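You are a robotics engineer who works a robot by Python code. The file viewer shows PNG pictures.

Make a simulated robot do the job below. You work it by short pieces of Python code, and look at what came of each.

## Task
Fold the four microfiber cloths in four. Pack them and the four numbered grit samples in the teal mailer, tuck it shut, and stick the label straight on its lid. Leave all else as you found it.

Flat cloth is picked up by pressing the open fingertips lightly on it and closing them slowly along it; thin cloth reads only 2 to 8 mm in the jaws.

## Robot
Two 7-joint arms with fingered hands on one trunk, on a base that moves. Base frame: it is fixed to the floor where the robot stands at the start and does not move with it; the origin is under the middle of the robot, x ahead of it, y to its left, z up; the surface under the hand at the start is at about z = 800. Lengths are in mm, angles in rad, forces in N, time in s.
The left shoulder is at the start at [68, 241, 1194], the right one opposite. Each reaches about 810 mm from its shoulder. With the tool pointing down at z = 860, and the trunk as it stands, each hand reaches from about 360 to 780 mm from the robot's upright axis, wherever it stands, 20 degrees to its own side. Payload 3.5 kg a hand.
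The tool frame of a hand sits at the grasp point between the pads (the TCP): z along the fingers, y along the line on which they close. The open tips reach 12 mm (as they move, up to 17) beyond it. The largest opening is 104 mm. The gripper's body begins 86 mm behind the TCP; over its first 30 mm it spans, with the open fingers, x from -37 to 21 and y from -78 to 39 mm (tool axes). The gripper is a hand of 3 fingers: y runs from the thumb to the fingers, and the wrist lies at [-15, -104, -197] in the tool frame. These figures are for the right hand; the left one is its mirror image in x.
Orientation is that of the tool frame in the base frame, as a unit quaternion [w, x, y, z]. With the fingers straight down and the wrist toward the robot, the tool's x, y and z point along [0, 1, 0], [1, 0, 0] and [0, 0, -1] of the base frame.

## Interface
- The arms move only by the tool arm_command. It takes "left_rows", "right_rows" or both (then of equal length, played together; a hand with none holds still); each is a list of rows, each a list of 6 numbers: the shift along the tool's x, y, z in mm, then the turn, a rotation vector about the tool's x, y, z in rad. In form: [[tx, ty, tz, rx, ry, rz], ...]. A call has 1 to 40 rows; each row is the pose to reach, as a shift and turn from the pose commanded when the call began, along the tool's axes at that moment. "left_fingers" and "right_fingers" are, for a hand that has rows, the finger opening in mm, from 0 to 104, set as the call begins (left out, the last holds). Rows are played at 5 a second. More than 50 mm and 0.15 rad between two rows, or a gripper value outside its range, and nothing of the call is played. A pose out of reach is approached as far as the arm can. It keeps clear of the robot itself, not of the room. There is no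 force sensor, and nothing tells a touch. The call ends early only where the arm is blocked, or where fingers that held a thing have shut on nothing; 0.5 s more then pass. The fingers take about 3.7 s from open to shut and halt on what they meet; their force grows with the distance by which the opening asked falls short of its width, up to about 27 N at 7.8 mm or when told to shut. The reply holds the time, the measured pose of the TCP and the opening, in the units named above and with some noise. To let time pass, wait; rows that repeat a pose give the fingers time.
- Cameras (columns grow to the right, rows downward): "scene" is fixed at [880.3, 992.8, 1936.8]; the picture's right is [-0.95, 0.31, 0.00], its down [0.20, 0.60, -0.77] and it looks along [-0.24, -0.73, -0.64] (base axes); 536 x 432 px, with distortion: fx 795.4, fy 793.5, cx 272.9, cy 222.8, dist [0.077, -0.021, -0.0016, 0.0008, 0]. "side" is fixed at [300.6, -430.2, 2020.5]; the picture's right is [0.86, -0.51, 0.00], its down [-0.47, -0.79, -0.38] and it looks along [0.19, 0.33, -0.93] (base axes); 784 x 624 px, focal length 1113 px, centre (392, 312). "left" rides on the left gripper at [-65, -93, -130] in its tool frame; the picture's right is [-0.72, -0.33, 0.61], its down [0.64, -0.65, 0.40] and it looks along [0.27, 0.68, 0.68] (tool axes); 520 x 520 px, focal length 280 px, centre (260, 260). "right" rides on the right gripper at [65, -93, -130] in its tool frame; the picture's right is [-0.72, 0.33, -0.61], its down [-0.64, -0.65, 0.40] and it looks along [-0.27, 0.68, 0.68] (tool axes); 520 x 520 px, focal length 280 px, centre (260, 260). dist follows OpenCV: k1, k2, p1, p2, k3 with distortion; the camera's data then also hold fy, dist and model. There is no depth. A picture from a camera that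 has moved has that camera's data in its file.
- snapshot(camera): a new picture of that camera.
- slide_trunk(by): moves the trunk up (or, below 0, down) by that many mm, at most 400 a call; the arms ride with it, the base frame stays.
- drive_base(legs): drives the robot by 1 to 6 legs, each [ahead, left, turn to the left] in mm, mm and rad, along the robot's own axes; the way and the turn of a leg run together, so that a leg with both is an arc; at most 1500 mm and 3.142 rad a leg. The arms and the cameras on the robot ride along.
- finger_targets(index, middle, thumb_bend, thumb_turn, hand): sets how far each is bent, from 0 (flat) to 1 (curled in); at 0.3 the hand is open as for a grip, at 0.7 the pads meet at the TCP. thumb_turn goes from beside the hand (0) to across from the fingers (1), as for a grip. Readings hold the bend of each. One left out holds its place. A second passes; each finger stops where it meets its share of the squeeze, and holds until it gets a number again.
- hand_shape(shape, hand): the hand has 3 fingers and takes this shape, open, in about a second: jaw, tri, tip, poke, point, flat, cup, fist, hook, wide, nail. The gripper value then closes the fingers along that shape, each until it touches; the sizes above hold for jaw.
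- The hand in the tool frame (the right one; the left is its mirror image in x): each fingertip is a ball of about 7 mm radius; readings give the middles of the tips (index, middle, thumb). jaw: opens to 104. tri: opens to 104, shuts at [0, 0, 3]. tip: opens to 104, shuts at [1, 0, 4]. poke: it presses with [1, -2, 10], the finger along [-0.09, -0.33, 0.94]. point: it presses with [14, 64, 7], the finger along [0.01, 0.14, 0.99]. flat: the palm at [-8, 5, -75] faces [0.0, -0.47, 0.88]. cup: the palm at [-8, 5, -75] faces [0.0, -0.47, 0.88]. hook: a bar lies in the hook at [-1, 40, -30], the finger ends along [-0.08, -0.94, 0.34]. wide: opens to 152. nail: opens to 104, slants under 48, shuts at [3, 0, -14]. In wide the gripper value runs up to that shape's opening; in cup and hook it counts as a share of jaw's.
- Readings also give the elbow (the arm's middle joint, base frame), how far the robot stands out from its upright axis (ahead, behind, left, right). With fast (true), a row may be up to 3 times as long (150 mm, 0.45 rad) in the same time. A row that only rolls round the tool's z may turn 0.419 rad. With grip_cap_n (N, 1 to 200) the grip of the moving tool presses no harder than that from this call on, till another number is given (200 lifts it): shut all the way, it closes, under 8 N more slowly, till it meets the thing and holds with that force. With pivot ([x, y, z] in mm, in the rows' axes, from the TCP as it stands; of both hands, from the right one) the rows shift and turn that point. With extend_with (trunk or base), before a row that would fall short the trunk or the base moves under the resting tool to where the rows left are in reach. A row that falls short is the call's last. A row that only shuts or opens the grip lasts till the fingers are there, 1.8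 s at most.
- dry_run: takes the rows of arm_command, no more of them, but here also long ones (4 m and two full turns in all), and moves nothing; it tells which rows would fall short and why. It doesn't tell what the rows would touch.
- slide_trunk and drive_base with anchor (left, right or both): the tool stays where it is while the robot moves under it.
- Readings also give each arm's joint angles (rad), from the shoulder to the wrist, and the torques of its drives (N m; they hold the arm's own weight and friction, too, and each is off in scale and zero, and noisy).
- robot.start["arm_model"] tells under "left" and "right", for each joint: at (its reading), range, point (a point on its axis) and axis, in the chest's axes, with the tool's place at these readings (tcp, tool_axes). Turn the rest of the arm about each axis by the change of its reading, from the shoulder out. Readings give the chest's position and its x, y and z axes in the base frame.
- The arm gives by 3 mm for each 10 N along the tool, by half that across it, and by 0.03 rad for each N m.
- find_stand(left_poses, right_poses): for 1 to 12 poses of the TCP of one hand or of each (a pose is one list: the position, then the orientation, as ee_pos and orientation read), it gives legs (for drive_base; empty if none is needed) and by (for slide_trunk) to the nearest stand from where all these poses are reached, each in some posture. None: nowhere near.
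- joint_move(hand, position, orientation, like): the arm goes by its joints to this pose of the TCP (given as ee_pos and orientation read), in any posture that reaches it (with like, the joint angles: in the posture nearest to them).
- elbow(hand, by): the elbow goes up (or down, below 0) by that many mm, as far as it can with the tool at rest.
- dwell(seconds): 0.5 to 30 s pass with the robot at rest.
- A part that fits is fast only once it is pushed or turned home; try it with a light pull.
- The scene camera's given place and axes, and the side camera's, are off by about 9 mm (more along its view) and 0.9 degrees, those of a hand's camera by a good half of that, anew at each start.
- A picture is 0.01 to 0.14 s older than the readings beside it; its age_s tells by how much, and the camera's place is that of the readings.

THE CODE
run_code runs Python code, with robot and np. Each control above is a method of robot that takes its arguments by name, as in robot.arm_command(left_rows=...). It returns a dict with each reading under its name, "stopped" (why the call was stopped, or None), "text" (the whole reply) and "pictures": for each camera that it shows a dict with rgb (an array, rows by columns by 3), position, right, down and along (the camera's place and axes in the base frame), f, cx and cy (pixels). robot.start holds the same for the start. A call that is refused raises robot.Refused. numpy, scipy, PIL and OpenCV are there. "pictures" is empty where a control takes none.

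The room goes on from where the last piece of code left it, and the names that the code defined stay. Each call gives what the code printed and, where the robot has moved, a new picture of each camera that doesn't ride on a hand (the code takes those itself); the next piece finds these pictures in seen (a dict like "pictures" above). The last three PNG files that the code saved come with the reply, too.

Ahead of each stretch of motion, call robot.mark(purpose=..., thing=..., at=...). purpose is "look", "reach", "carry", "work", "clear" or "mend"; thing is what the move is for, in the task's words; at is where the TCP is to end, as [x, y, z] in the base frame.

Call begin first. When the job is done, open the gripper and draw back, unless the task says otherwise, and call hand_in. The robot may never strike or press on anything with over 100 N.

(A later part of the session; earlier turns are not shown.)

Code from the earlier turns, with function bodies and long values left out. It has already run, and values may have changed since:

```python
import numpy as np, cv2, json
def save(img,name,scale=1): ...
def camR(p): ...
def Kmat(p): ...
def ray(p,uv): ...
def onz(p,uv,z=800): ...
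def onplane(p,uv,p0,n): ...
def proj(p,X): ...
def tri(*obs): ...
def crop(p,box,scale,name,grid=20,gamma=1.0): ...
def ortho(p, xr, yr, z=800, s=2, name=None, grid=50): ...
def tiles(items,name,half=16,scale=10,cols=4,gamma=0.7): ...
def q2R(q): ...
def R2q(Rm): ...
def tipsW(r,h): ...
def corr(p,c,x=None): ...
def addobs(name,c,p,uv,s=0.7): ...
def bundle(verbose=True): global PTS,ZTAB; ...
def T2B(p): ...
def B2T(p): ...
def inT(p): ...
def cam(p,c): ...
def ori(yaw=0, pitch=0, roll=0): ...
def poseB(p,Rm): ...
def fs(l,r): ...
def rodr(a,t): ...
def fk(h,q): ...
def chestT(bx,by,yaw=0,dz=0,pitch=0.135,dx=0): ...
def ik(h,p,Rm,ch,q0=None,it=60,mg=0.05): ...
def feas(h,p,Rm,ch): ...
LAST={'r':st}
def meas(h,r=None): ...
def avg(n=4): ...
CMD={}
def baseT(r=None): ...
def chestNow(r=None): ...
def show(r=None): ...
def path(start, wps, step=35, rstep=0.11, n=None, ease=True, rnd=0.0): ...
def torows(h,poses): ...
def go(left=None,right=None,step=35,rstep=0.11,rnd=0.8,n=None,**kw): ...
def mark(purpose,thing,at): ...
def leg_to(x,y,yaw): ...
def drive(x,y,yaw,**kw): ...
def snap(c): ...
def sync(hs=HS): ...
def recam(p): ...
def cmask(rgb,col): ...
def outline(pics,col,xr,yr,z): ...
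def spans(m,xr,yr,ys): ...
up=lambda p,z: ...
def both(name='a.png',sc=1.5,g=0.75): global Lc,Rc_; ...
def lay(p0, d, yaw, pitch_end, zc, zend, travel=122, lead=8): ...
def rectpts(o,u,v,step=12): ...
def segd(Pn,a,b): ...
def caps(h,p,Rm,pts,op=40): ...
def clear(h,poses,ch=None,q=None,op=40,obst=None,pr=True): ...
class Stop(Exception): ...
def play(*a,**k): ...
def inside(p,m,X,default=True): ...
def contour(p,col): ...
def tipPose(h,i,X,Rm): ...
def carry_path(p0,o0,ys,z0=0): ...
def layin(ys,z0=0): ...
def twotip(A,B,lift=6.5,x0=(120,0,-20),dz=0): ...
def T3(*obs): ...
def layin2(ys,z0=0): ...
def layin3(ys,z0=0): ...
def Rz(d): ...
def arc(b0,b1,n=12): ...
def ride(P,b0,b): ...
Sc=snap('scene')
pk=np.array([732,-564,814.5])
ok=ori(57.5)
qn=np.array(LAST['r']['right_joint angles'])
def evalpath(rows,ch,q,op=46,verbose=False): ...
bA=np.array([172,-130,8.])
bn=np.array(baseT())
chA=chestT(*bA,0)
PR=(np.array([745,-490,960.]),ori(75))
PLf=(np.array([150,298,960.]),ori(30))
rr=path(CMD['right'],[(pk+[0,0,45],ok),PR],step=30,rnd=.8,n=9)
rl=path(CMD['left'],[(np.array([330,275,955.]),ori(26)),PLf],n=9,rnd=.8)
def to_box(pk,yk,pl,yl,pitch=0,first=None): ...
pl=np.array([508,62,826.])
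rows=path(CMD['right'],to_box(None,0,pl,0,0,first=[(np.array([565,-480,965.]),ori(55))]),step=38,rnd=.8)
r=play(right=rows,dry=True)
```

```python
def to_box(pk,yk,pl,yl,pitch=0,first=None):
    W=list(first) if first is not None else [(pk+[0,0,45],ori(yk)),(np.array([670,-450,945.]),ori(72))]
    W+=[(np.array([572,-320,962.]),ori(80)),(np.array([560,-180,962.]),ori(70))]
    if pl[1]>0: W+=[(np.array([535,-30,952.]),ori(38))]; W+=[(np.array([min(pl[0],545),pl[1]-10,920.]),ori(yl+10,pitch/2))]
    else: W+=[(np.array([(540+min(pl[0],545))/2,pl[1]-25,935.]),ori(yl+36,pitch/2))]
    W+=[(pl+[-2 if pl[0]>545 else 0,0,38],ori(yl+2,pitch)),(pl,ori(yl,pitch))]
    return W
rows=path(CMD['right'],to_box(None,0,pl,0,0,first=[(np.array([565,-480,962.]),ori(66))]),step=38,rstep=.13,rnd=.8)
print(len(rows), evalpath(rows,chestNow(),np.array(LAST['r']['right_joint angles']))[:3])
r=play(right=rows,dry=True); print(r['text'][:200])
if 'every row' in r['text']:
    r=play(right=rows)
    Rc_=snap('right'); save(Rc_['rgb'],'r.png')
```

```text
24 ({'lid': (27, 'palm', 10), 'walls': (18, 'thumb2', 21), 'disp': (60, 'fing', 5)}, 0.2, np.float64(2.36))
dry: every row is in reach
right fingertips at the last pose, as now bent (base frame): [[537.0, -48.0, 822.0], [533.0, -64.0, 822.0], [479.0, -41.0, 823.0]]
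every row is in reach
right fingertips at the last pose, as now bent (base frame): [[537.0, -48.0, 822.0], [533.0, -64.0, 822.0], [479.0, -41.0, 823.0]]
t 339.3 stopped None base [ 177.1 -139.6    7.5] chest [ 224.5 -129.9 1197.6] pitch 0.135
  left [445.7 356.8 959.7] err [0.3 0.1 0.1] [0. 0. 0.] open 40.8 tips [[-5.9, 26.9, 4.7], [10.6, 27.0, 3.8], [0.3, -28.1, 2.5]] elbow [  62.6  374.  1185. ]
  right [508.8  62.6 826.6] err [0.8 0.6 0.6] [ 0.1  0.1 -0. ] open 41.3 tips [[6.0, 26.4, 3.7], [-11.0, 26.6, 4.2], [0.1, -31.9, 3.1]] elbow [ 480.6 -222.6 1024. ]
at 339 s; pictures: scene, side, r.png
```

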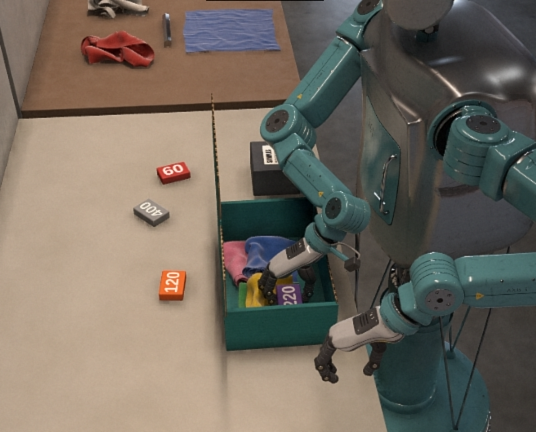

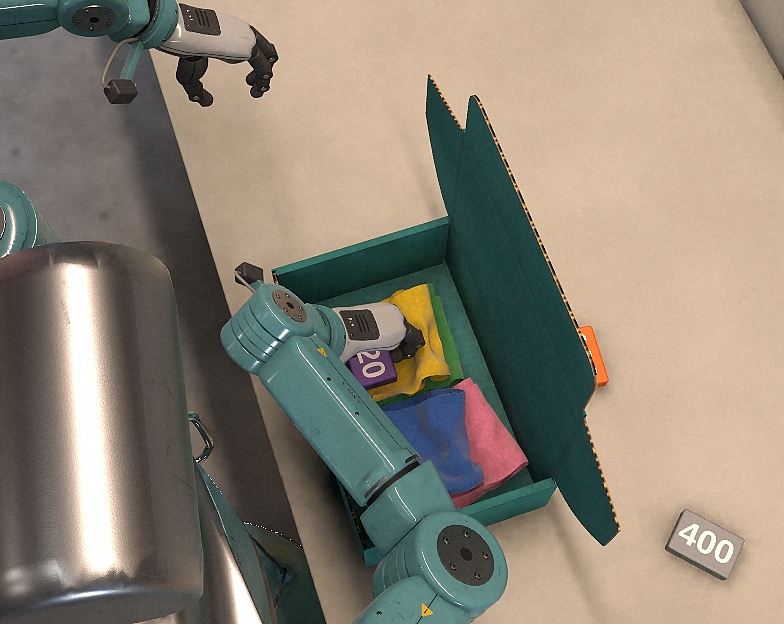

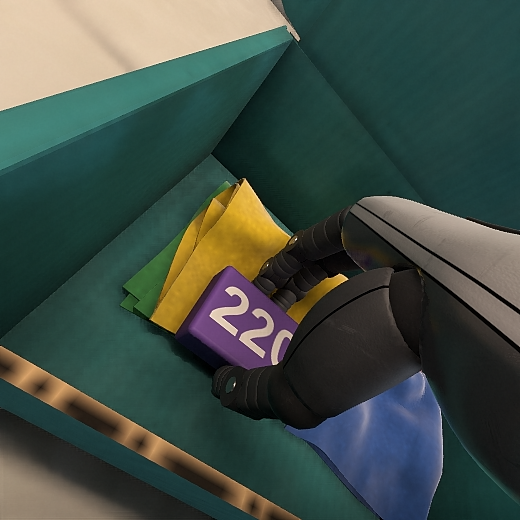

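```python
def from_box(P,pk,yk,mid=None):
    pl=P[0]; yl=0
    W=[(pl+[0,0,40],P[1])]
    if pl[1]>0: W+=[(np.array([min(pl[0],545),pl[1]-10,920.]),ori(10)),(np.array([535,-30,950.]),ori(38))]
    else: W+=[(np.array([(540+min(pl[0],545))/2,pl[1]-25,935.]),ori(36))]
    W+=[(np.array([560,-180,955.]),ori(70)),(np.array([574,-320,955.]),ori(82))]
    W+=mid if mid else []
    W+=[(pk+[0,0,50],ori(yk)),(pk,ori(yk))]
    return W
mark('clear','grit sample 220',(508,62,866))
P=CMD['right']; pk=np.array([732.5,-395.5,814.5])
rows=path(P,from_box(P,pk,107.5,mid=[(np.array([670,-385,935.]),ori(98))]),step=40,rstep=.13,rnd=.8)
print(len(rows), evalpath(rows,chestNow(),np.array(LAST['r']['right_joint angles']),op=66)[:3])
r=play(right=rows,dry=True); print(r['text'][:100])
if 'every row' in r['text']:
    r=play(right=[P]*2,rf=56,quiet=True)
    mark('reach','grit sample 60',pk)
    r=play(right=rows,rf=64)
    Rc_=snap('right'); save(Rc_['rgb'],'r.png')
```

```text
23 ({'lid': (26, 'palm', 12), 'walls': (9, 'thumb2', 0), 'disp': (54, 'thumb', 13)}, 0.1, np.float64(2.36))
dry: every row is in reach
right fingertips at the last pose, as now bent (base frame): [[623.0, -518.0, 810.0], [640.0, -516.0, 810.0], [634.0, -575.0, 811.0]]
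every row is in reach
right fingertips at the last pose, as now bent (base frame): [[623.0, -518.0, 
t 345.6 stopped None base [ 177.1 -139.6    7.5] chest [ 224.8 -129.9 1196.8] pitch 0.135
  left [445.7 356.7 959.8] err [ 0.3 -0.   0.2] [0. 0. 0.] open 40.8 tips [[-5.9, 26.9, 4.7], [10.6, 27.0, 3.8], [0.3, -28.1, 2.5]] elbow [  62.6  374.  1184. ]
  right [ 732.5 -395.5  814.2] err [-0.   0.  -0.3] [ 0.2  0.2 -0. ] open 63.6 tips [[5.7, 39.0, 4.6], [-10.9, 38.8, 3.6], [0.1, -39.7, 3.1]] elbow [ 512.8 -524.6 1091. ]
at 346 s; pictures: scene, side, r.png
```

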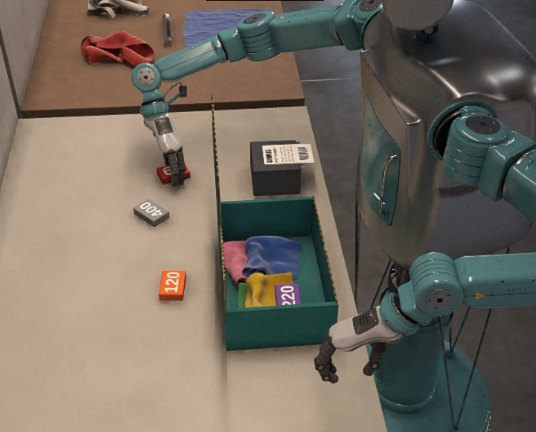

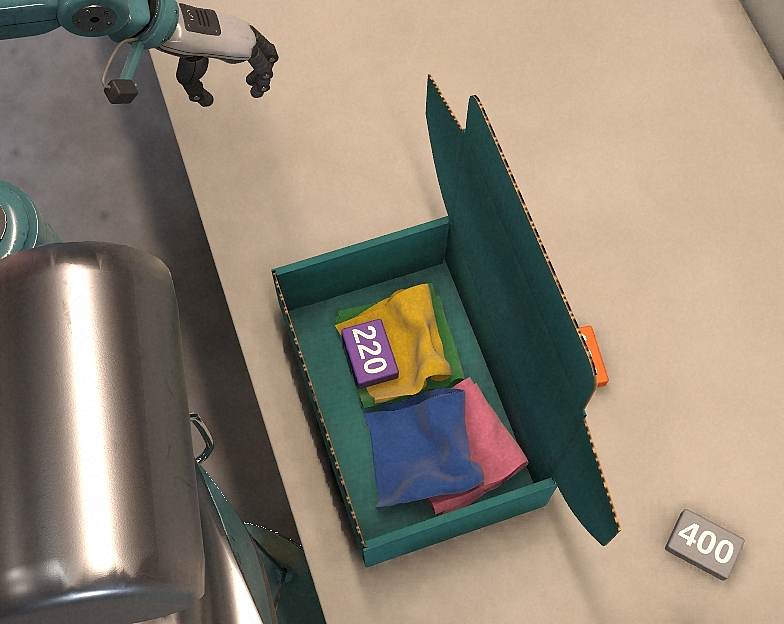

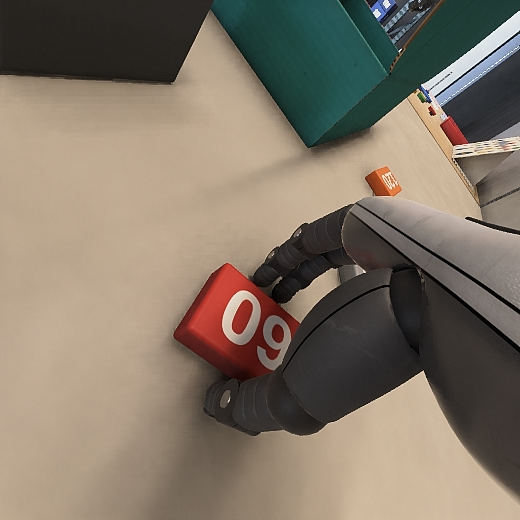

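```python
r=play(right=[CMD['right']]*2,rf=0,grip_cap_n=10)
print(r['right_opening'])
assert 38<r['right_opening']<50
pl=np.array([572,66,833.])
print(clear('right',[(pl,ori(0,7))],op=54)[0])
rows=path(CMD['right'],to_box(pk,107.5,pl,0,7,first=[(pk+[0,0,50],ori(107.5)),(np.array([670,-390,940.]),ori(98))]),step=38,rstep=.13,rnd=.8)
print(len(rows), evalpath(rows,chestNow(),np.array(LAST['r']['right_joint angles']))[:3])
r=play(right=rows,dry=True); print(r['text'][:100])
if 'every row' in r['text']:
    mark('carry','grit sample 60',pl)
    r=play(right=rows)
    Rc_=snap('right'); save(Rc_['rgb'],'r.png')
```

```text
t 347.2 stopped None base [ 177.1 -139.6    7.5] chest [ 224.8 -129.8 1196.8] pitch 0.135
  left [445.7 356.7 959.7] err [ 0.3 -0.   0.1] [0. 0. 0.] open 40.8 tips [[-5.9, 26.9, 4.7], [10.6, 27.0, 3.8], [0.3, -28.1, 2.5]] elbow [  62.6  374.  1184. ]
  right [ 732.5 -395.9  814.5] err [-0.  -0.4  0. ] [ 0.1  0.  -0.1] open 43.0 tips [[5.4, 26.8, 3.7], [-11.4, 27.4, 4.9], [-0.6, -31.0, 2.7]] elbow [ 511.8 -524.8 1091. ]
43.0
right clear {'lid': (-2, 'fing2', 0), 'walls': (26, 'cam', 0), 'disp': (48, 'elbow', 0)} ikerr 0.0
{'lid': (-2, 'fing2', 0), 'walls': (26, 'cam', 0), 'disp': (48, 'elbow', 0)}
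23 ({'lid': (1, 'fing2', 22), 'walls': (26, 'cam', 22), 'disp': (61, 'thumb', 8)}, 0.2, np.float64(2.36))
dry: every row is in reach
right fingertips at the last pose, as now bent (base frame): [[602.0, -58.0, 832.0], [598.0, -75.0, 832.0], [544.0, -51.0, 826.0]]
every row is in reach
right fingertips at the last pose, as now bent (base frame): [[602.0, -58.0, 8
t 352.3 stopped None base [ 177.1 -139.6    7.5] chest [ 224.3 -129.9 1198. ] pitch 0.134
  left [445.6 356.7 959.7] err [0.2 0.  0.1] [0. 0. 0.] open 40.8 tips [[-5.9, 26.9, 4.7], [10.6, 27.0, 3.8], [0.3, -28.1, 2.5]] elbow [  62.6  374.  1185. ]
  right [572.6  66.1 833.9] err [0.6 0.1 0.9] [ 0.   0.2 -0.1] open 43.0 tips [[7.3, 26.4, 4.0], [-12.4, 26.8, 3.2], [-0.1, -32.2, 3.5]] elbow [ 491.2 -224.3 1036. ]
at 353 s; pictures: scene, side, r.png
```

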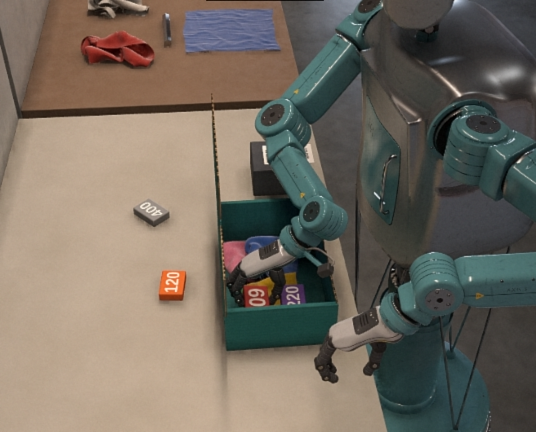

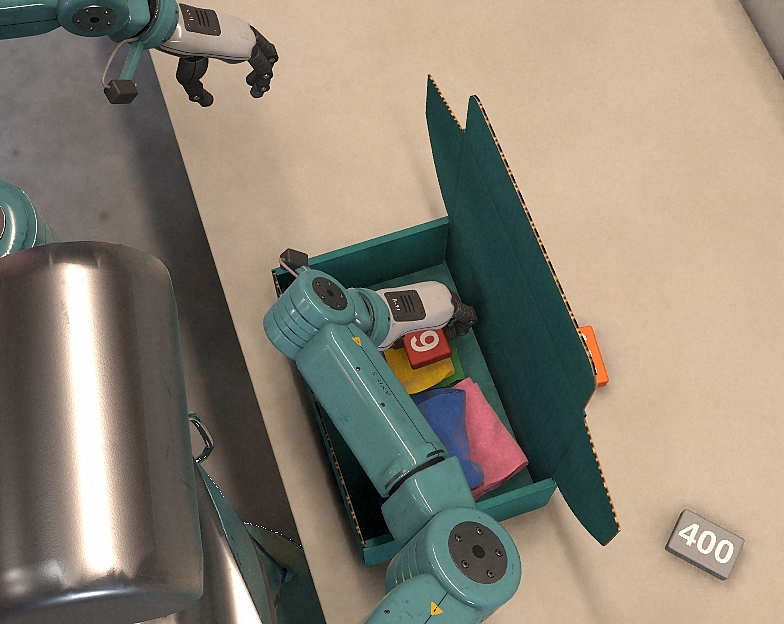

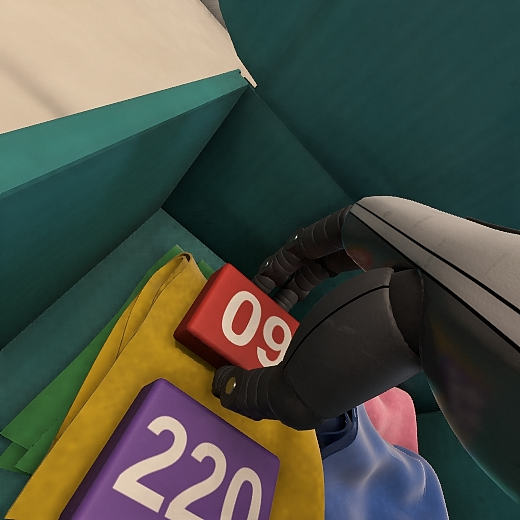

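```python
P=CMD['right']; pk=np.array([782,-250,814.5])
W=[(P[0]+[-3,0,40],P[1]),(np.array([545,56,920.]),ori(10,3)),(np.array([535,-30,950.]),ori(38)),(np.array([560,-180,955.]),ori(70)),(np.array([578,-325,955.]),ori(80)),
   (np.array([690,-365,925.]),ori(66)),(pk+[-6,-28,60],ori(47)),(pk+[0,0,25],ori(42.5)),(pk,ori(42.5))]
rows=path(P,W,step=40,rstep=.13,rnd=.8)
print(len(rows), evalpath(rows,chestNow(),np.array(LAST['r']['right_joint angles']),op=66,verbose=True)[:3])
r=play(right=rows,dry=True); print(r['text'][:100])
```

```text
0 [571.  66. 853.] (-6, 'fing2') 0 [ 495. -224. 1043.] [ 1.1 -0.3 -1.6  1.4  0.3 -1.8  1.8]
1 [560.  62. 888.] (3, 'fing2') 0 [ 507. -230. 1055.] [ 1.2 -0.3 -1.6  1.6  0.3 -1.9  1.7]
2 [548.  52. 915.] (14, 'fing2') 0 [ 521. -247. 1063.] [ 1.2 -0.2 -1.5  1.7  0.4 -1.9  1.6]
3 [542.  33. 928.] (20, 'fing2') 0 [ 534. -273. 1067.] [ 1.3 -0.1 -1.5  1.9  0.5 -1.8  1.5]
4 [540.  10. 936.] (25, 'fing2') 0 [ 545. -304. 1071.] [ 1.3  0.  -1.5  2.   0.5 -1.8  1.4]
5 [537. -12. 944.] (30, 'fing2') 0 [ 552. -336. 1076.] [ 1.3  0.1 -1.4  2.1  0.6 -1.7  1.3]
6 [537. -39. 949.] (34, 'fing2') 0 [ 556. -374. 1081.] [ 1.3  0.2 -1.4  2.2  0.7 -1.6  1.2]
7 [542. -72. 951.] (34, 'fing2') 0 [ 553. -423. 1088.] [ 1.3  0.4 -1.4  2.3  0.7 -1.5  1.1]
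8 [ 548. -107.  953.] (34, 'fing2') 0 [ 542. -472. 1097.] [ 1.3  0.6 -1.4  2.3  0.8 -1.4  0.9]
9 [ 554. -141.  954.] (35, 'fing2') 0 [ 524. -517. 1110.] [ 1.3  0.7 -1.3  2.4  1.  -1.2  0.7]
10 [ 559. -177.  955.] (32, 'palm') 0 [ 500. -556. 1124.] [ 1.3  0.9 -1.3  2.3  1.1 -1.1  0.4]
11 [ 564. -215.  955.] (27, 'palm') 0 [ 473. -588. 1137.] [ 1.3  1.  -1.3  2.3  1.3 -1.   0.2]
12 [ 569. -254.  955.] (23, 'palm') 0 [ 443. -614. 1149.] [ 1.3  1.2 -1.3  2.3  1.4 -1.  -0.1]
13 [ 574. -294.  955.] (29, 'fing2') 0 [ 414. -633. 1161.] [ 1.3  1.3 -1.3  2.3  1.6 -0.9 -0.3]
14 [ 590. -324.  952.] (26, 'fing2') 0 [ 401. -640. 1166.] [ 1.3  1.3 -1.3  2.2  1.7 -0.9 -0.5]
15 [ 621. -341.  943.] (31, 'fing2') 0 [ 406. -637. 1163.] [ 1.3  1.3 -1.3  2.1  1.7 -0.9 -0.6]
16 [ 658. -353.  934.] (61, 'fing2') 0 [ 418. -630. 1156.] [ 1.3  1.3 -1.3  1.9  1.7 -0.9 -0.6]
17 [ 691. -355.  922.] (92, 'fing2') 0 [ 435. -619. 1148.] [ 1.3  1.2 -1.3  1.8  1.7 -0.9 -0.5]
18 [ 719. -336.  908.] (103, 'palm') 0 [ 457. -601. 1138.] [ 1.3  1.1 -1.3  1.7  1.6 -0.9 -0.4]
19 [ 744. -310.  893.] (84, 'cam') 0 [ 480. -579. 1127.] [ 1.3  1.  -1.4  1.7  1.5 -0.8 -0.2]
20 [ 767. -284.  876.] (51, 'cam') 0 [ 500. -553. 1117.] [ 1.3  0.9 -1.4  1.6  1.3 -0.8 -0. ]
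21 [ 779. -261.  850.] (29, 'cam') 0 [ 513. -530. 1103.] [ 1.3  0.8 -1.4  1.5  1.2 -0.8  0.1]
22 [ 782. -250.  826.] (21, 'cam') 0 [ 516. -517. 1091.] [ 1.2  0.7 -1.4  1.4  1.2 -0.7  0.2]
23 [ 782. -250.  814.] (24, 'cam') 0 [ 516. -514. 1086.] [ 1.2  0.7 -1.4  1.4  1.1 -0.7  0.2]
24 ({'lid': (-6, 'fing2', 0), 'walls': (32, 'fing', 10), 'disp': (54, 'thumb', 12)}, 0.1, np.float64(2.36))
dry: every row is in reach
right fingertips at the last pose, as now bent (base frame): [[730.0, -393.0, 810.0], [740.0, -409.0, 811.0], [683.0, -428.0, 811.0]]
every row is in reach
right fingertips at the last pose, as now bent (base frame): [[730.0, -393.0,
at 353 s; pictures: scene, side
```

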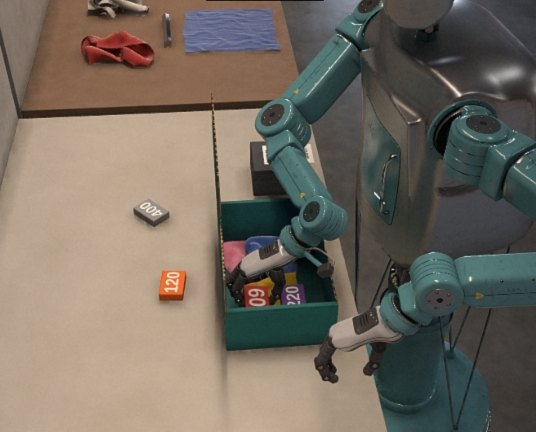

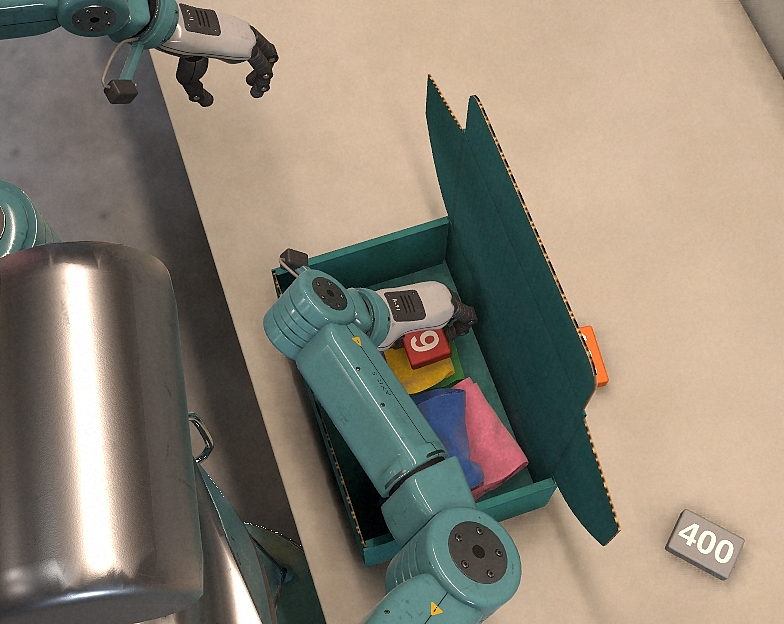

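```python
mark('clear','grit sample 60',rows[2][0])
r=play(right=[P]*2+rows[:3],rf=53,quiet=True)
mark('reach','grit sample 400',pk)
r=play(right=rows[3:],rf=64)
Rc_=snap('right'); save(Rc_['rgb'],'r.png')
```

```text
t 359.8 stopped None base [ 177.1 -139.6    7.5] chest [ 224.5 -129.9 1197.7] pitch 0.134
  left [445.7 356.7 959.8] err [ 0.3 -0.   0.2] [0. 0. 0.] open 40.8 tips [[-5.9, 26.9, 4.7], [10.6, 27.0, 3.8], [0.3, -28.1, 2.5]] elbow [  62.6  374.  1185. ]
  right [ 782.5 -250.5  814. ] err [ 0.5 -0.5 -0.5] [ 0.   0.  -0.1] open 61.9 tips [[6.7, 39.4, 4.2], [-10.8, 39.4, 3.6], [0.6, -38.9, 3.2]] elbow [ 521.8 -514.5 1098. ]
at 360 s; pictures: scene, side, r.png
```

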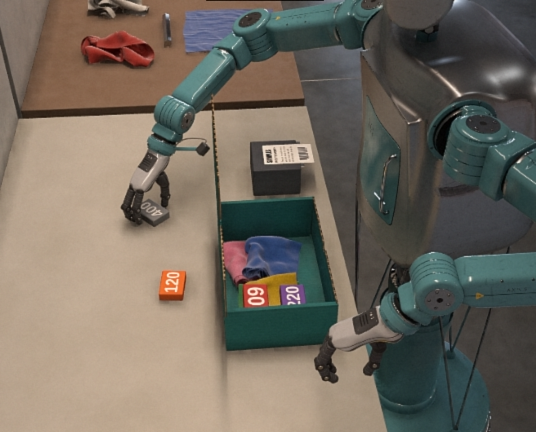

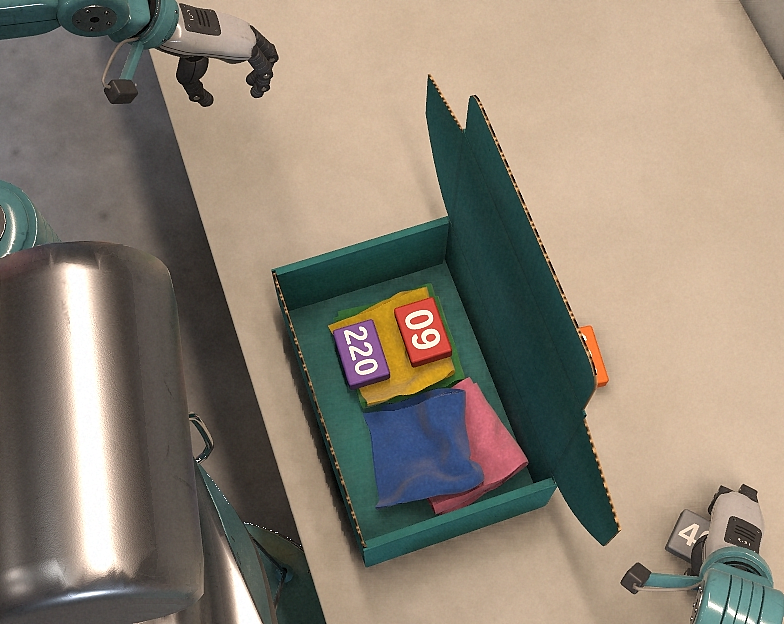

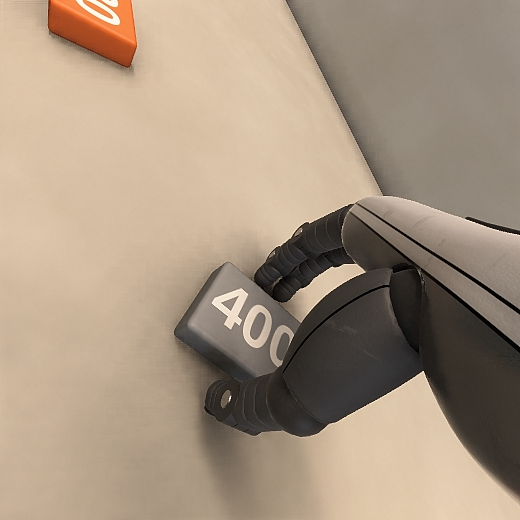

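```python
r=play(right=[CMD['right']]*2,rf=0,grip_cap_n=10)
print(r['right_opening'])
assert 38<r['right_opening']<50
pl=np.array([567,-54,835.])
rows=path(CMD['right'],to_box(pk,42.5,pl,0,7,first=[(pk+[0,-3,25],ori(42.5)),(pk+[-6,-32,62],ori(47)),(np.array([690,-365,930.]),ori(66))]),step=38,rstep=.13,rnd=.8)
print(len(rows), evalpath(rows,chestNow(),np.array(LAST['r']['right_joint angles']))[:3])
r=play(right=rows,dry=True); print(r['text'][:100])
if 'every row' in r['text']:
    mark('carry','grit sample 400',pl)
    r=play(right=rows)
    Rc_=snap('right'); save(Rc_['rgb'],'r.png')
```

```text
t 361.3 stopped None base [ 177.1 -139.6    7.5] chest [ 224.5 -129.9 1197.7] pitch 0.135
  left [445.7 356.7 959.7] err [ 0.3 -0.   0.1] [0. 0. 0.] open 40.8 tips [[-5.9, 26.9, 4.7], [10.6, 27.0, 3.8], [0.3, -28.1, 2.5]] elbow [  62.6  374.  1185. ]
  right [ 782.4 -250.3  814.2] err [ 0.4 -0.3 -0.3] [ 0.1 -0.   0.1] open 43.7 tips [[5.4, 28.2, 4.4], [-10.8, 28.6, 3.5], [0.4, -30.1, 3.1]] elbow [ 521.8 -514.5 1098. ]
43.7
25 ({'lid': (7, 'fing2', 23), 'walls': (30, 'thumb', 15), 'disp': (61, 'thumb', 9)}, 0.2, np.float64(2.39))
dry: every row is in reach
right fingertips at the last pose, as now bent (base frame): [[573.0, -174.0, 835.0], [569.0, -191.0, 835.0], [514.0, -168.0, 829.0]]
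every row is in reach
right fingertips at the last pose, as now bent (base frame): [[573.0, -174.0, 
t 366.6 stopped None base [ 177.1 -139.6    7.5] chest [ 224.7 -129.8 1196.8] pitch 0.135
  left [445.7 356.7 959.7] err [ 0.3 -0.   0.1] [0. 0. 0.] open 40.8 tips [[-5.9, 26.9, 4.7], [10.6, 27.0, 3.8], [0.3, -28.1, 2.5]] elbow [  62.6  374.  1184. ]
  right [567.  -53.9 835.5] err [-0.   0.1  0.5] [-0.2  0.2  0. ] open 42.5 tips [[5.5, 27.7, 4.2], [-10.8, 28.7, 3.9], [0.4, -30.1, 3.1]] elbow [ 520.8 -336.6 1017. ]
at 367 s; pictures: scene, side, r.png
```

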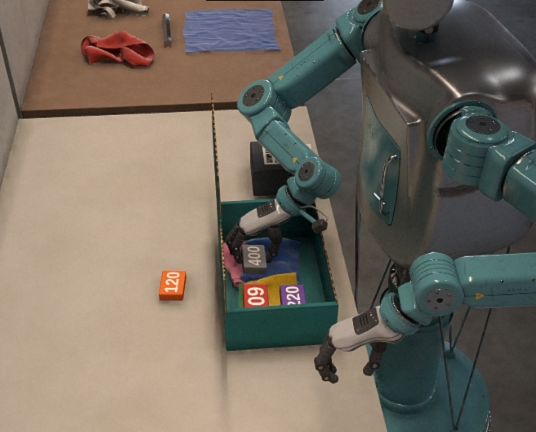

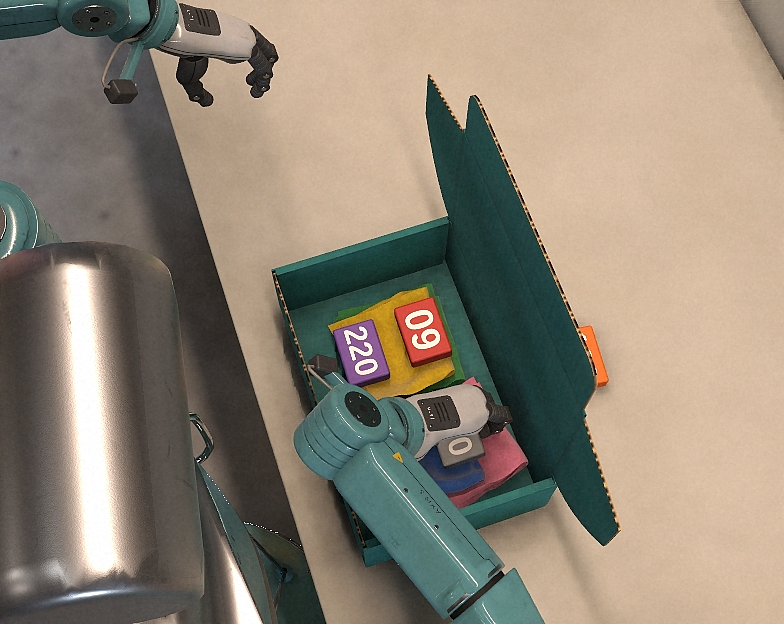

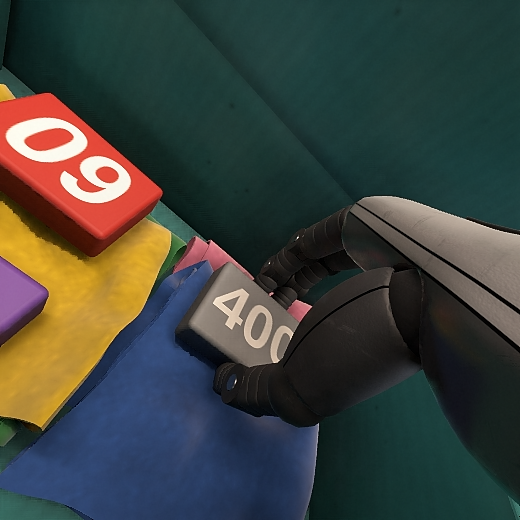

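```python
print(onz(Sc,(170,282),818), )
P=CMD['right']; bn=np.array(baseT())
PO=(np.array([625,-455,955.]),ori(60))
rows_out=path(P,[(P[0]+[-3,0,40],P[1]),(np.array([543,-79,935.]),ori(36,3)),(np.array([560,-180,955.]),ori(70)),(np.array([574,-320,955.]),ori(76)),PO],step=40,rstep=.13,rnd=.8)
w,e,q4,qo=evalpath(rows_out,chestNow(),np.array(LAST['r']['right_joint angles']),op=56); print(len(rows_out),w,e,q4)
o120=ori(88,0,8); p120=np.array([737,-12.5,815.])
for b in [(177,-140,40),(180,-200,40),(185,-255,36),(185,-255,42),(180,-220,45),(185,-255,48)]:
    b=np.array(b,float); ch=chestT(*b,0); S=ride(PO,bn,b)
    rows=path(S,[(np.array([765,-190,905.]),ori(90,0,6)),(p120+[5,-8,55],o120),(p120+[0,0,25],o120),(p120,o120)],step=35,rnd=.8)
    w,e,q4,q=evalpath(rows,ch,qo,op=88)
    sw=min(clear('right',[ride(PO,bn,bb)],ch=chestT(*bb),q=qo,op=88,pr=False)[0]['lid'][0] for bb in arc(bn,b,6))
    cl=clear('right',[(p120,o120)],ch=ch,q=q,op=88,pr=False)
    print(b,np.round(S[0]),w['lid'],e,sw,np.round(cl[3][3]))
```

```text
[738.1 -13.6 818. ]
20 {'lid': (4, 'fing2', 0), 'walls': (26, 'thumb', 7), 'disp': (54, 'thumb', 13)} 0.2 2.39
[ 177. -140.   40.] [ 724. -165.  955.] (26, 'cam', 0) 0.2 16 [ 668. -351. 1120.]
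[ 180. -200.   40.] [ 727. -225.  955.] (31, 'cam', 9) 0.2 66 [ 675. -360. 1108.]
[ 185. -255.   36.] [ 729. -318.  955.] (31, 'cam', 11) 0.2 84 [ 661. -359. 1094.]
[ 185. -255.   42.] [ 733. -261.  955.] (31, 'cam', 9) 0.2 77 [ 683. -365. 1102.]
[ 180. -220.   45.] [ 727. -197.  955.] (31, 'cam', 8) 0.2 50 [ 688. -363. 1113.]
[ 185. -255.   48.] [ 730. -203.  955.] (31, 'cam', 9) 0.2 62 [ 700. -367. 1112.]
at 367 s; pictures: none, as the robot has not moved
```

```python
r=play(right=rows_out,dry=True); assert 'every row' in r['text']
mark('clear','grit sample 400',rows_out[2][0])
r=play(right=[P]*2+rows_out[:3],rf=54,quiet=True)
mark('reach','grit sample 120',p120)
r=play(right=rows_out[3:],rf=86)
r=drive(180,-205,40)
Rc_=snap('right'); both('b.png')
ortho(Rc_,(670,800),(-80,50),z=818,s=6,name='o1.png')
```

```text
dry: every row is in reach
right fingertips at the last pose, as now bent (base frame): [[528.0, -553.0, 951.0], [541.0, -565.0, 951.0], [493.0, -600.0, 952.0]]
t 372.6 stopped None base [ 177.1 -139.6    7.5] chest [ 224.3 -129.9 1198. ] pitch 0.134
  left [445.7 356.7 959.8] err [ 0.3 -0.   0.2] [0. 0. 0.] open 40.8 tips [[-5.9, 26.9, 4.7], [10.6, 27.0, 3.8], [0.3, -28.1, 2.5]] elbow [  62.6  374.  1184.9]
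  right [ 624.9 -455.4  955.3] err [-0.1 -0.4  0.3] [ 0.2  0.1 -0.1] open 85.9 tips [[5.8, 49.0, 3.7], [-11.5, 50.3, 3.7], [0.6, -50.7, 3.1]] elbow [ 331.3 -663.6 1195. ]
t 374.8 stopped None base [ 178.4 -200.2   40.4] chest [ 216.5 -170.3 1198. ] pitch 0.134
  left [139.4 358.7 959.9] err [0. 0. 0.] [0. 0. 0.] open 40.8 tips [[-5.9, 26.9, 4.7], [10.6, 27.0, 3.8], [0.3, -28.1, 2.5]] elbow [-191.8  165.9 1185. ]
  right [ 729.2 -227.   955.2] err [0. 0. 0.] [0. 0. 0.] open 85.9 tips [[5.8, 49.0, 3.7], [-11.5, 50.3, 3.7], [0.6, -50.7, 3.1]] elbow [ 595.4 -560.8 1195. ]
at 375 s; pictures: scene, side, b.png, o1.png
```

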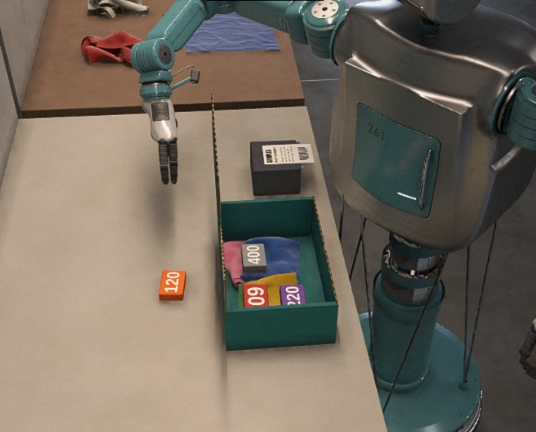

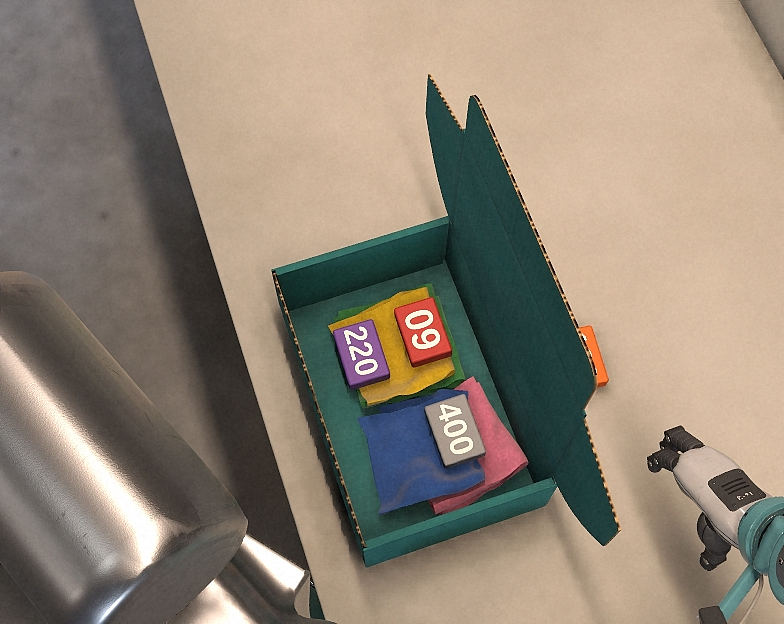

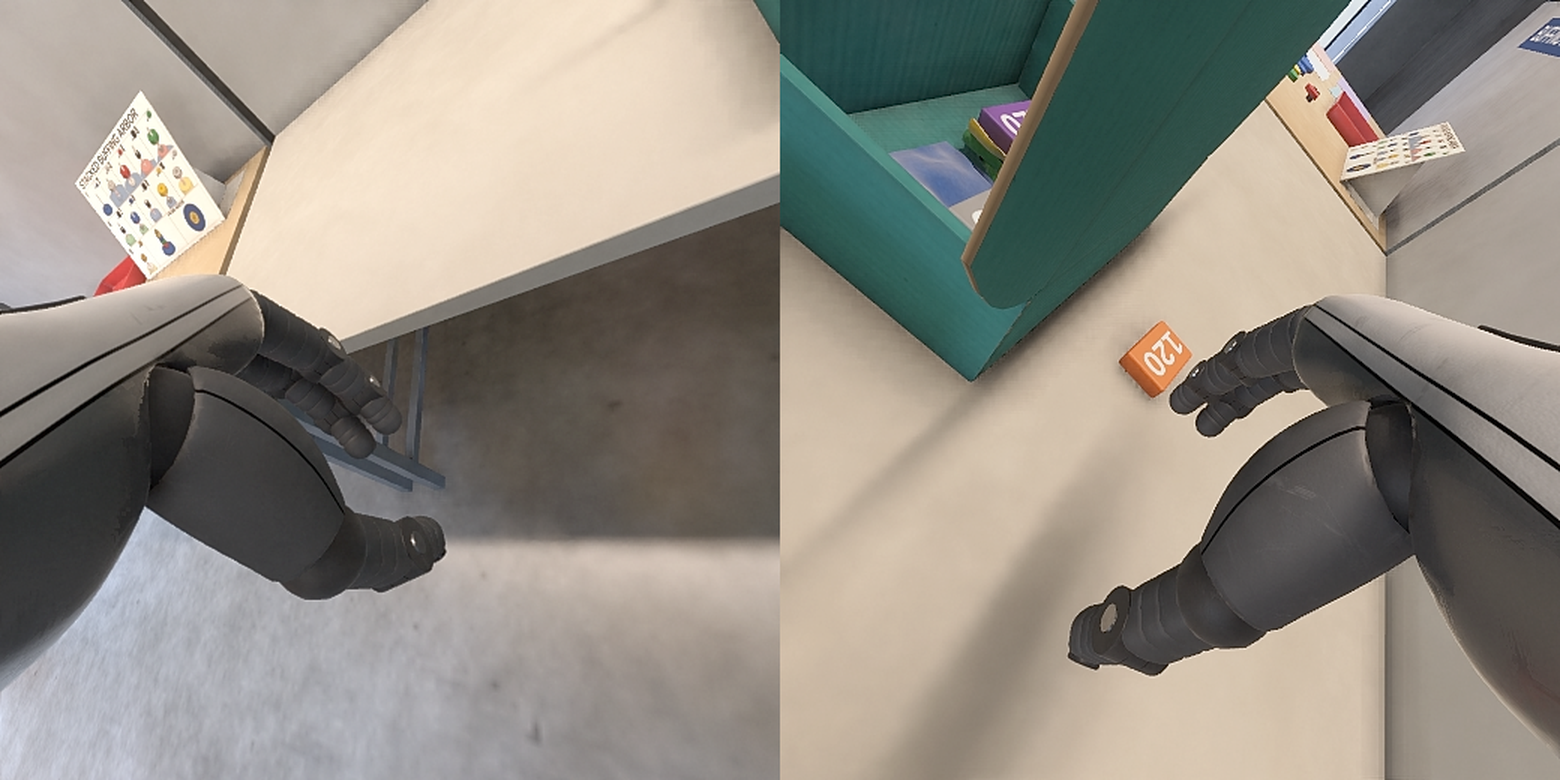

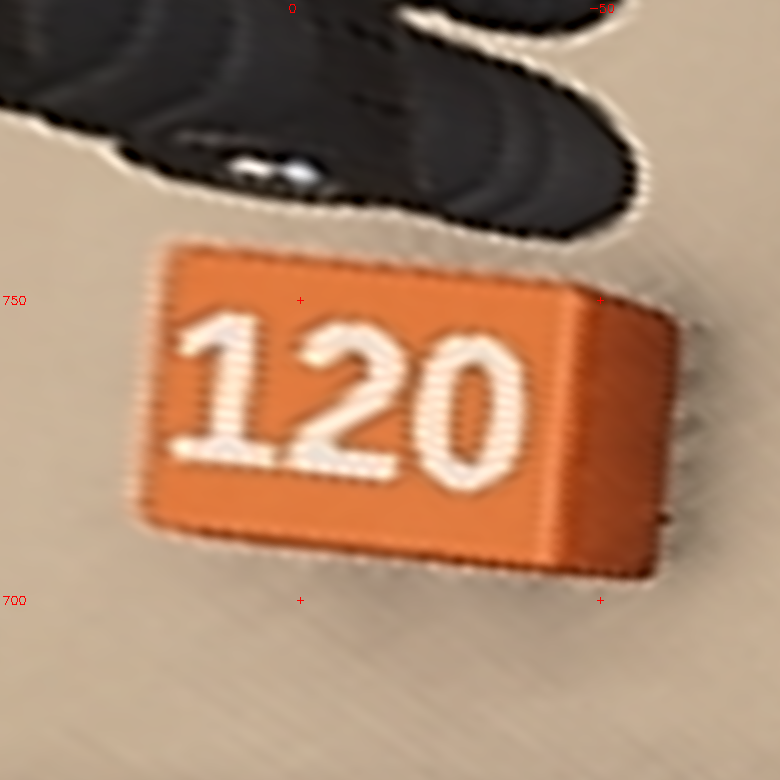

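```python
o120=ori(86.5,0,9); p120=np.array([734,-12,815.])
rows=path(CMD['right'],[(np.array([752,-135,905.]),ori(90,0,8)),(p120+[7,-10,55],o120),(p120+[2,0,25],o120),(p120,o120)],step=32,rnd=.8)
print(len(rows),evalpath(rows,chestNow(),np.array(LAST['r']['right_joint angles']),op=88)[:3])
r=play(right=rows,dry=True); assert 'every row' in r['text']
r=play(right=rows,rf=89)
Rc_=snap('right'); save(Rc_['rgb'],'r.png')
```

```text
11 ({'lid': (28, 'cam', 9), 'walls': (60, 'cam', 10), 'disp': (182, 'elbow', 10)}, 0.1, np.float64(1.95))
dry: every row is in reach
right fingertips at the last pose, as now bent (base frame): [[722.0, -119.0, 812.0], [738.0, -123.0, 809.0], [700.0, -217.0, 812.0]]
t 377.5 stopped None base [ 178.4 -200.3   40.4] chest [ 216.4 -170.2 1198.8] pitch 0.134
  left [139.2 358.8 959.7] err [-0.2  0.1 -0.2] [0. 0. 0.] open 40.8 tips [[-5.9, 26.9, 4.7], [10.6, 27.0, 3.8], [0.3, -28.1, 2.5]] elbow [-192.8  165.7 1186. ]
  right [733.7 -11.9 814.6] err [-0.3  0.1 -0.4] [-0.2 -0.1  0.3] open 88.8 tips [[6.0, 51.4, 3.7], [-11.3, 52.9, 3.7], [-0.3, -51.5, 4.2]] elbow [ 672.9 -362.7 1098. ]
at 377 s; pictures: scene, side, r.png
```

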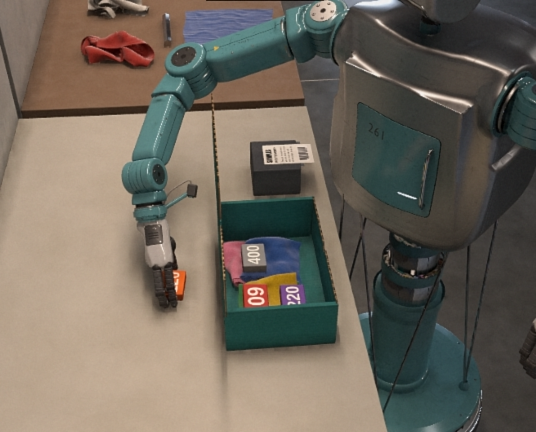

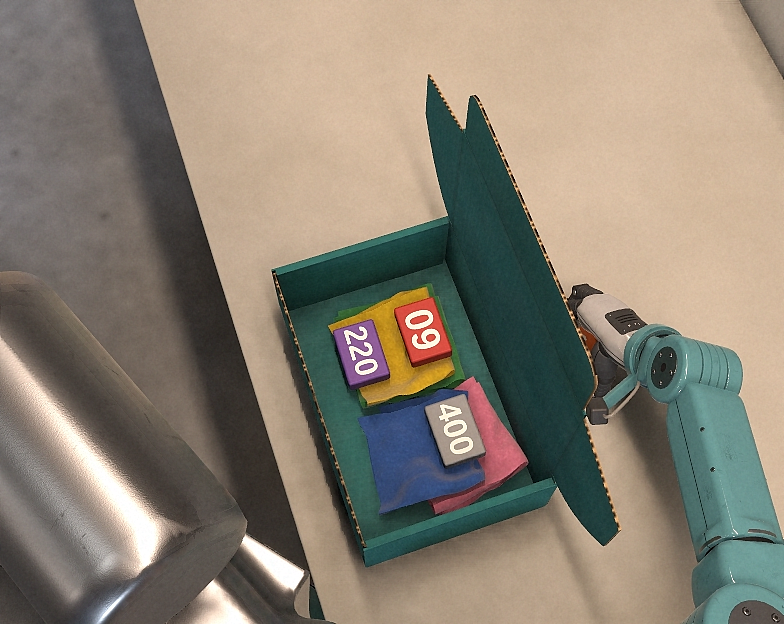

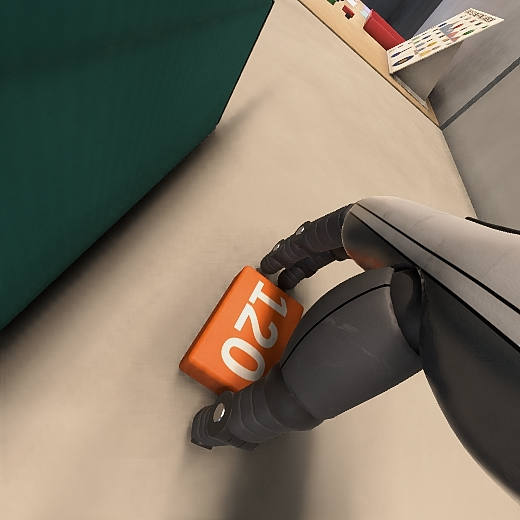

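```python
r=play(right=[CMD['right']]*2,rf=0,grip_cap_n=10)
print(r['right_opening'])
import cv2
from PIL import Image, ImageDraw
def orthoP(p,o,u,v,ur,vr,s=3,name='op.png',gamma=1.0,step=25):
    """picture right = -u (decreasing), up = v"""
    us=np.arange(ur[1],ur[0],-1/s); vs=np.arange(vr[1],vr[0],-1/s)
    U,V=np.meshgrid(us,vs); X=np.array(o,float)+U[...,None]*np.array(u,float)+V[...,None]*np.array(v,float)
    uv=np.array(proj(p,X.reshape(-1,3))).reshape(X.shape[0],X.shape[1],2).astype(np.float32)
    im=cv2.remap(p['rgb'],uv[...,0],uv[...,1],cv2.INTER_CUBIC)
    im=(255*(im/255.)**gamma).astype(np.uint8); I=Image.fromarray(im); d=ImageDraw.Draw(I)
    for a in np.arange(np.ceil(ur[0]/step)*step,ur[1],step):
        d.text(((ur[1]-a)*s-10,2),str(int(a)),fill=(255,0,0))
        for b in np.arange(np.ceil(vr[0]/step)*step,vr[1],step):
            x,y=(ur[1]-a)*s,(vr[1]-b)*s; d.line([x-2,y,x+2,y],fill=(255,0,0)); d.line([x,y-2,x,y+2],fill=(255,0,0))
    for b in np.arange(np.ceil(vr[0]/step)*step,vr[1],step): d.text((2,(vr[1]-b)*s-5),str(int(b)),fill=(255,0,0))
    I.save(name)
Sd=snap('side')
orthoP(Sd,(631,0,0),(0,1,0),(0,0,1),(-270,270),(870,1200),s=2.6,name='op.png',gamma=.6)
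```

```text
t 379.2 stopped None base [ 178.4 -200.3   40.4] chest [ 216.4 -170.3 1198.7] pitch 0.134
  left [139.2 358.8 959.7] err [-0.2  0.1 -0.2] [0. 0. 0.] open 40.8 tips [[-5.9, 26.9, 4.7], [10.6, 27.0, 3.8], [0.3, -28.1, 2.5]] elbow [-192.8  165.7 1186. ]
  right [733.8 -12.2 814.8] err [-0.2 -0.2 -0.2] [-0.2 -0.1  0.3] open 65.5 tips [[6.4, 37.2, 4.2], [-11.4, 38.2, 4.3], [0.1, -42.4, 3.5]] elbow [ 673.1 -363.7 1098. ]
65.5
at 379 s; pictures: scene, side, op.png
```

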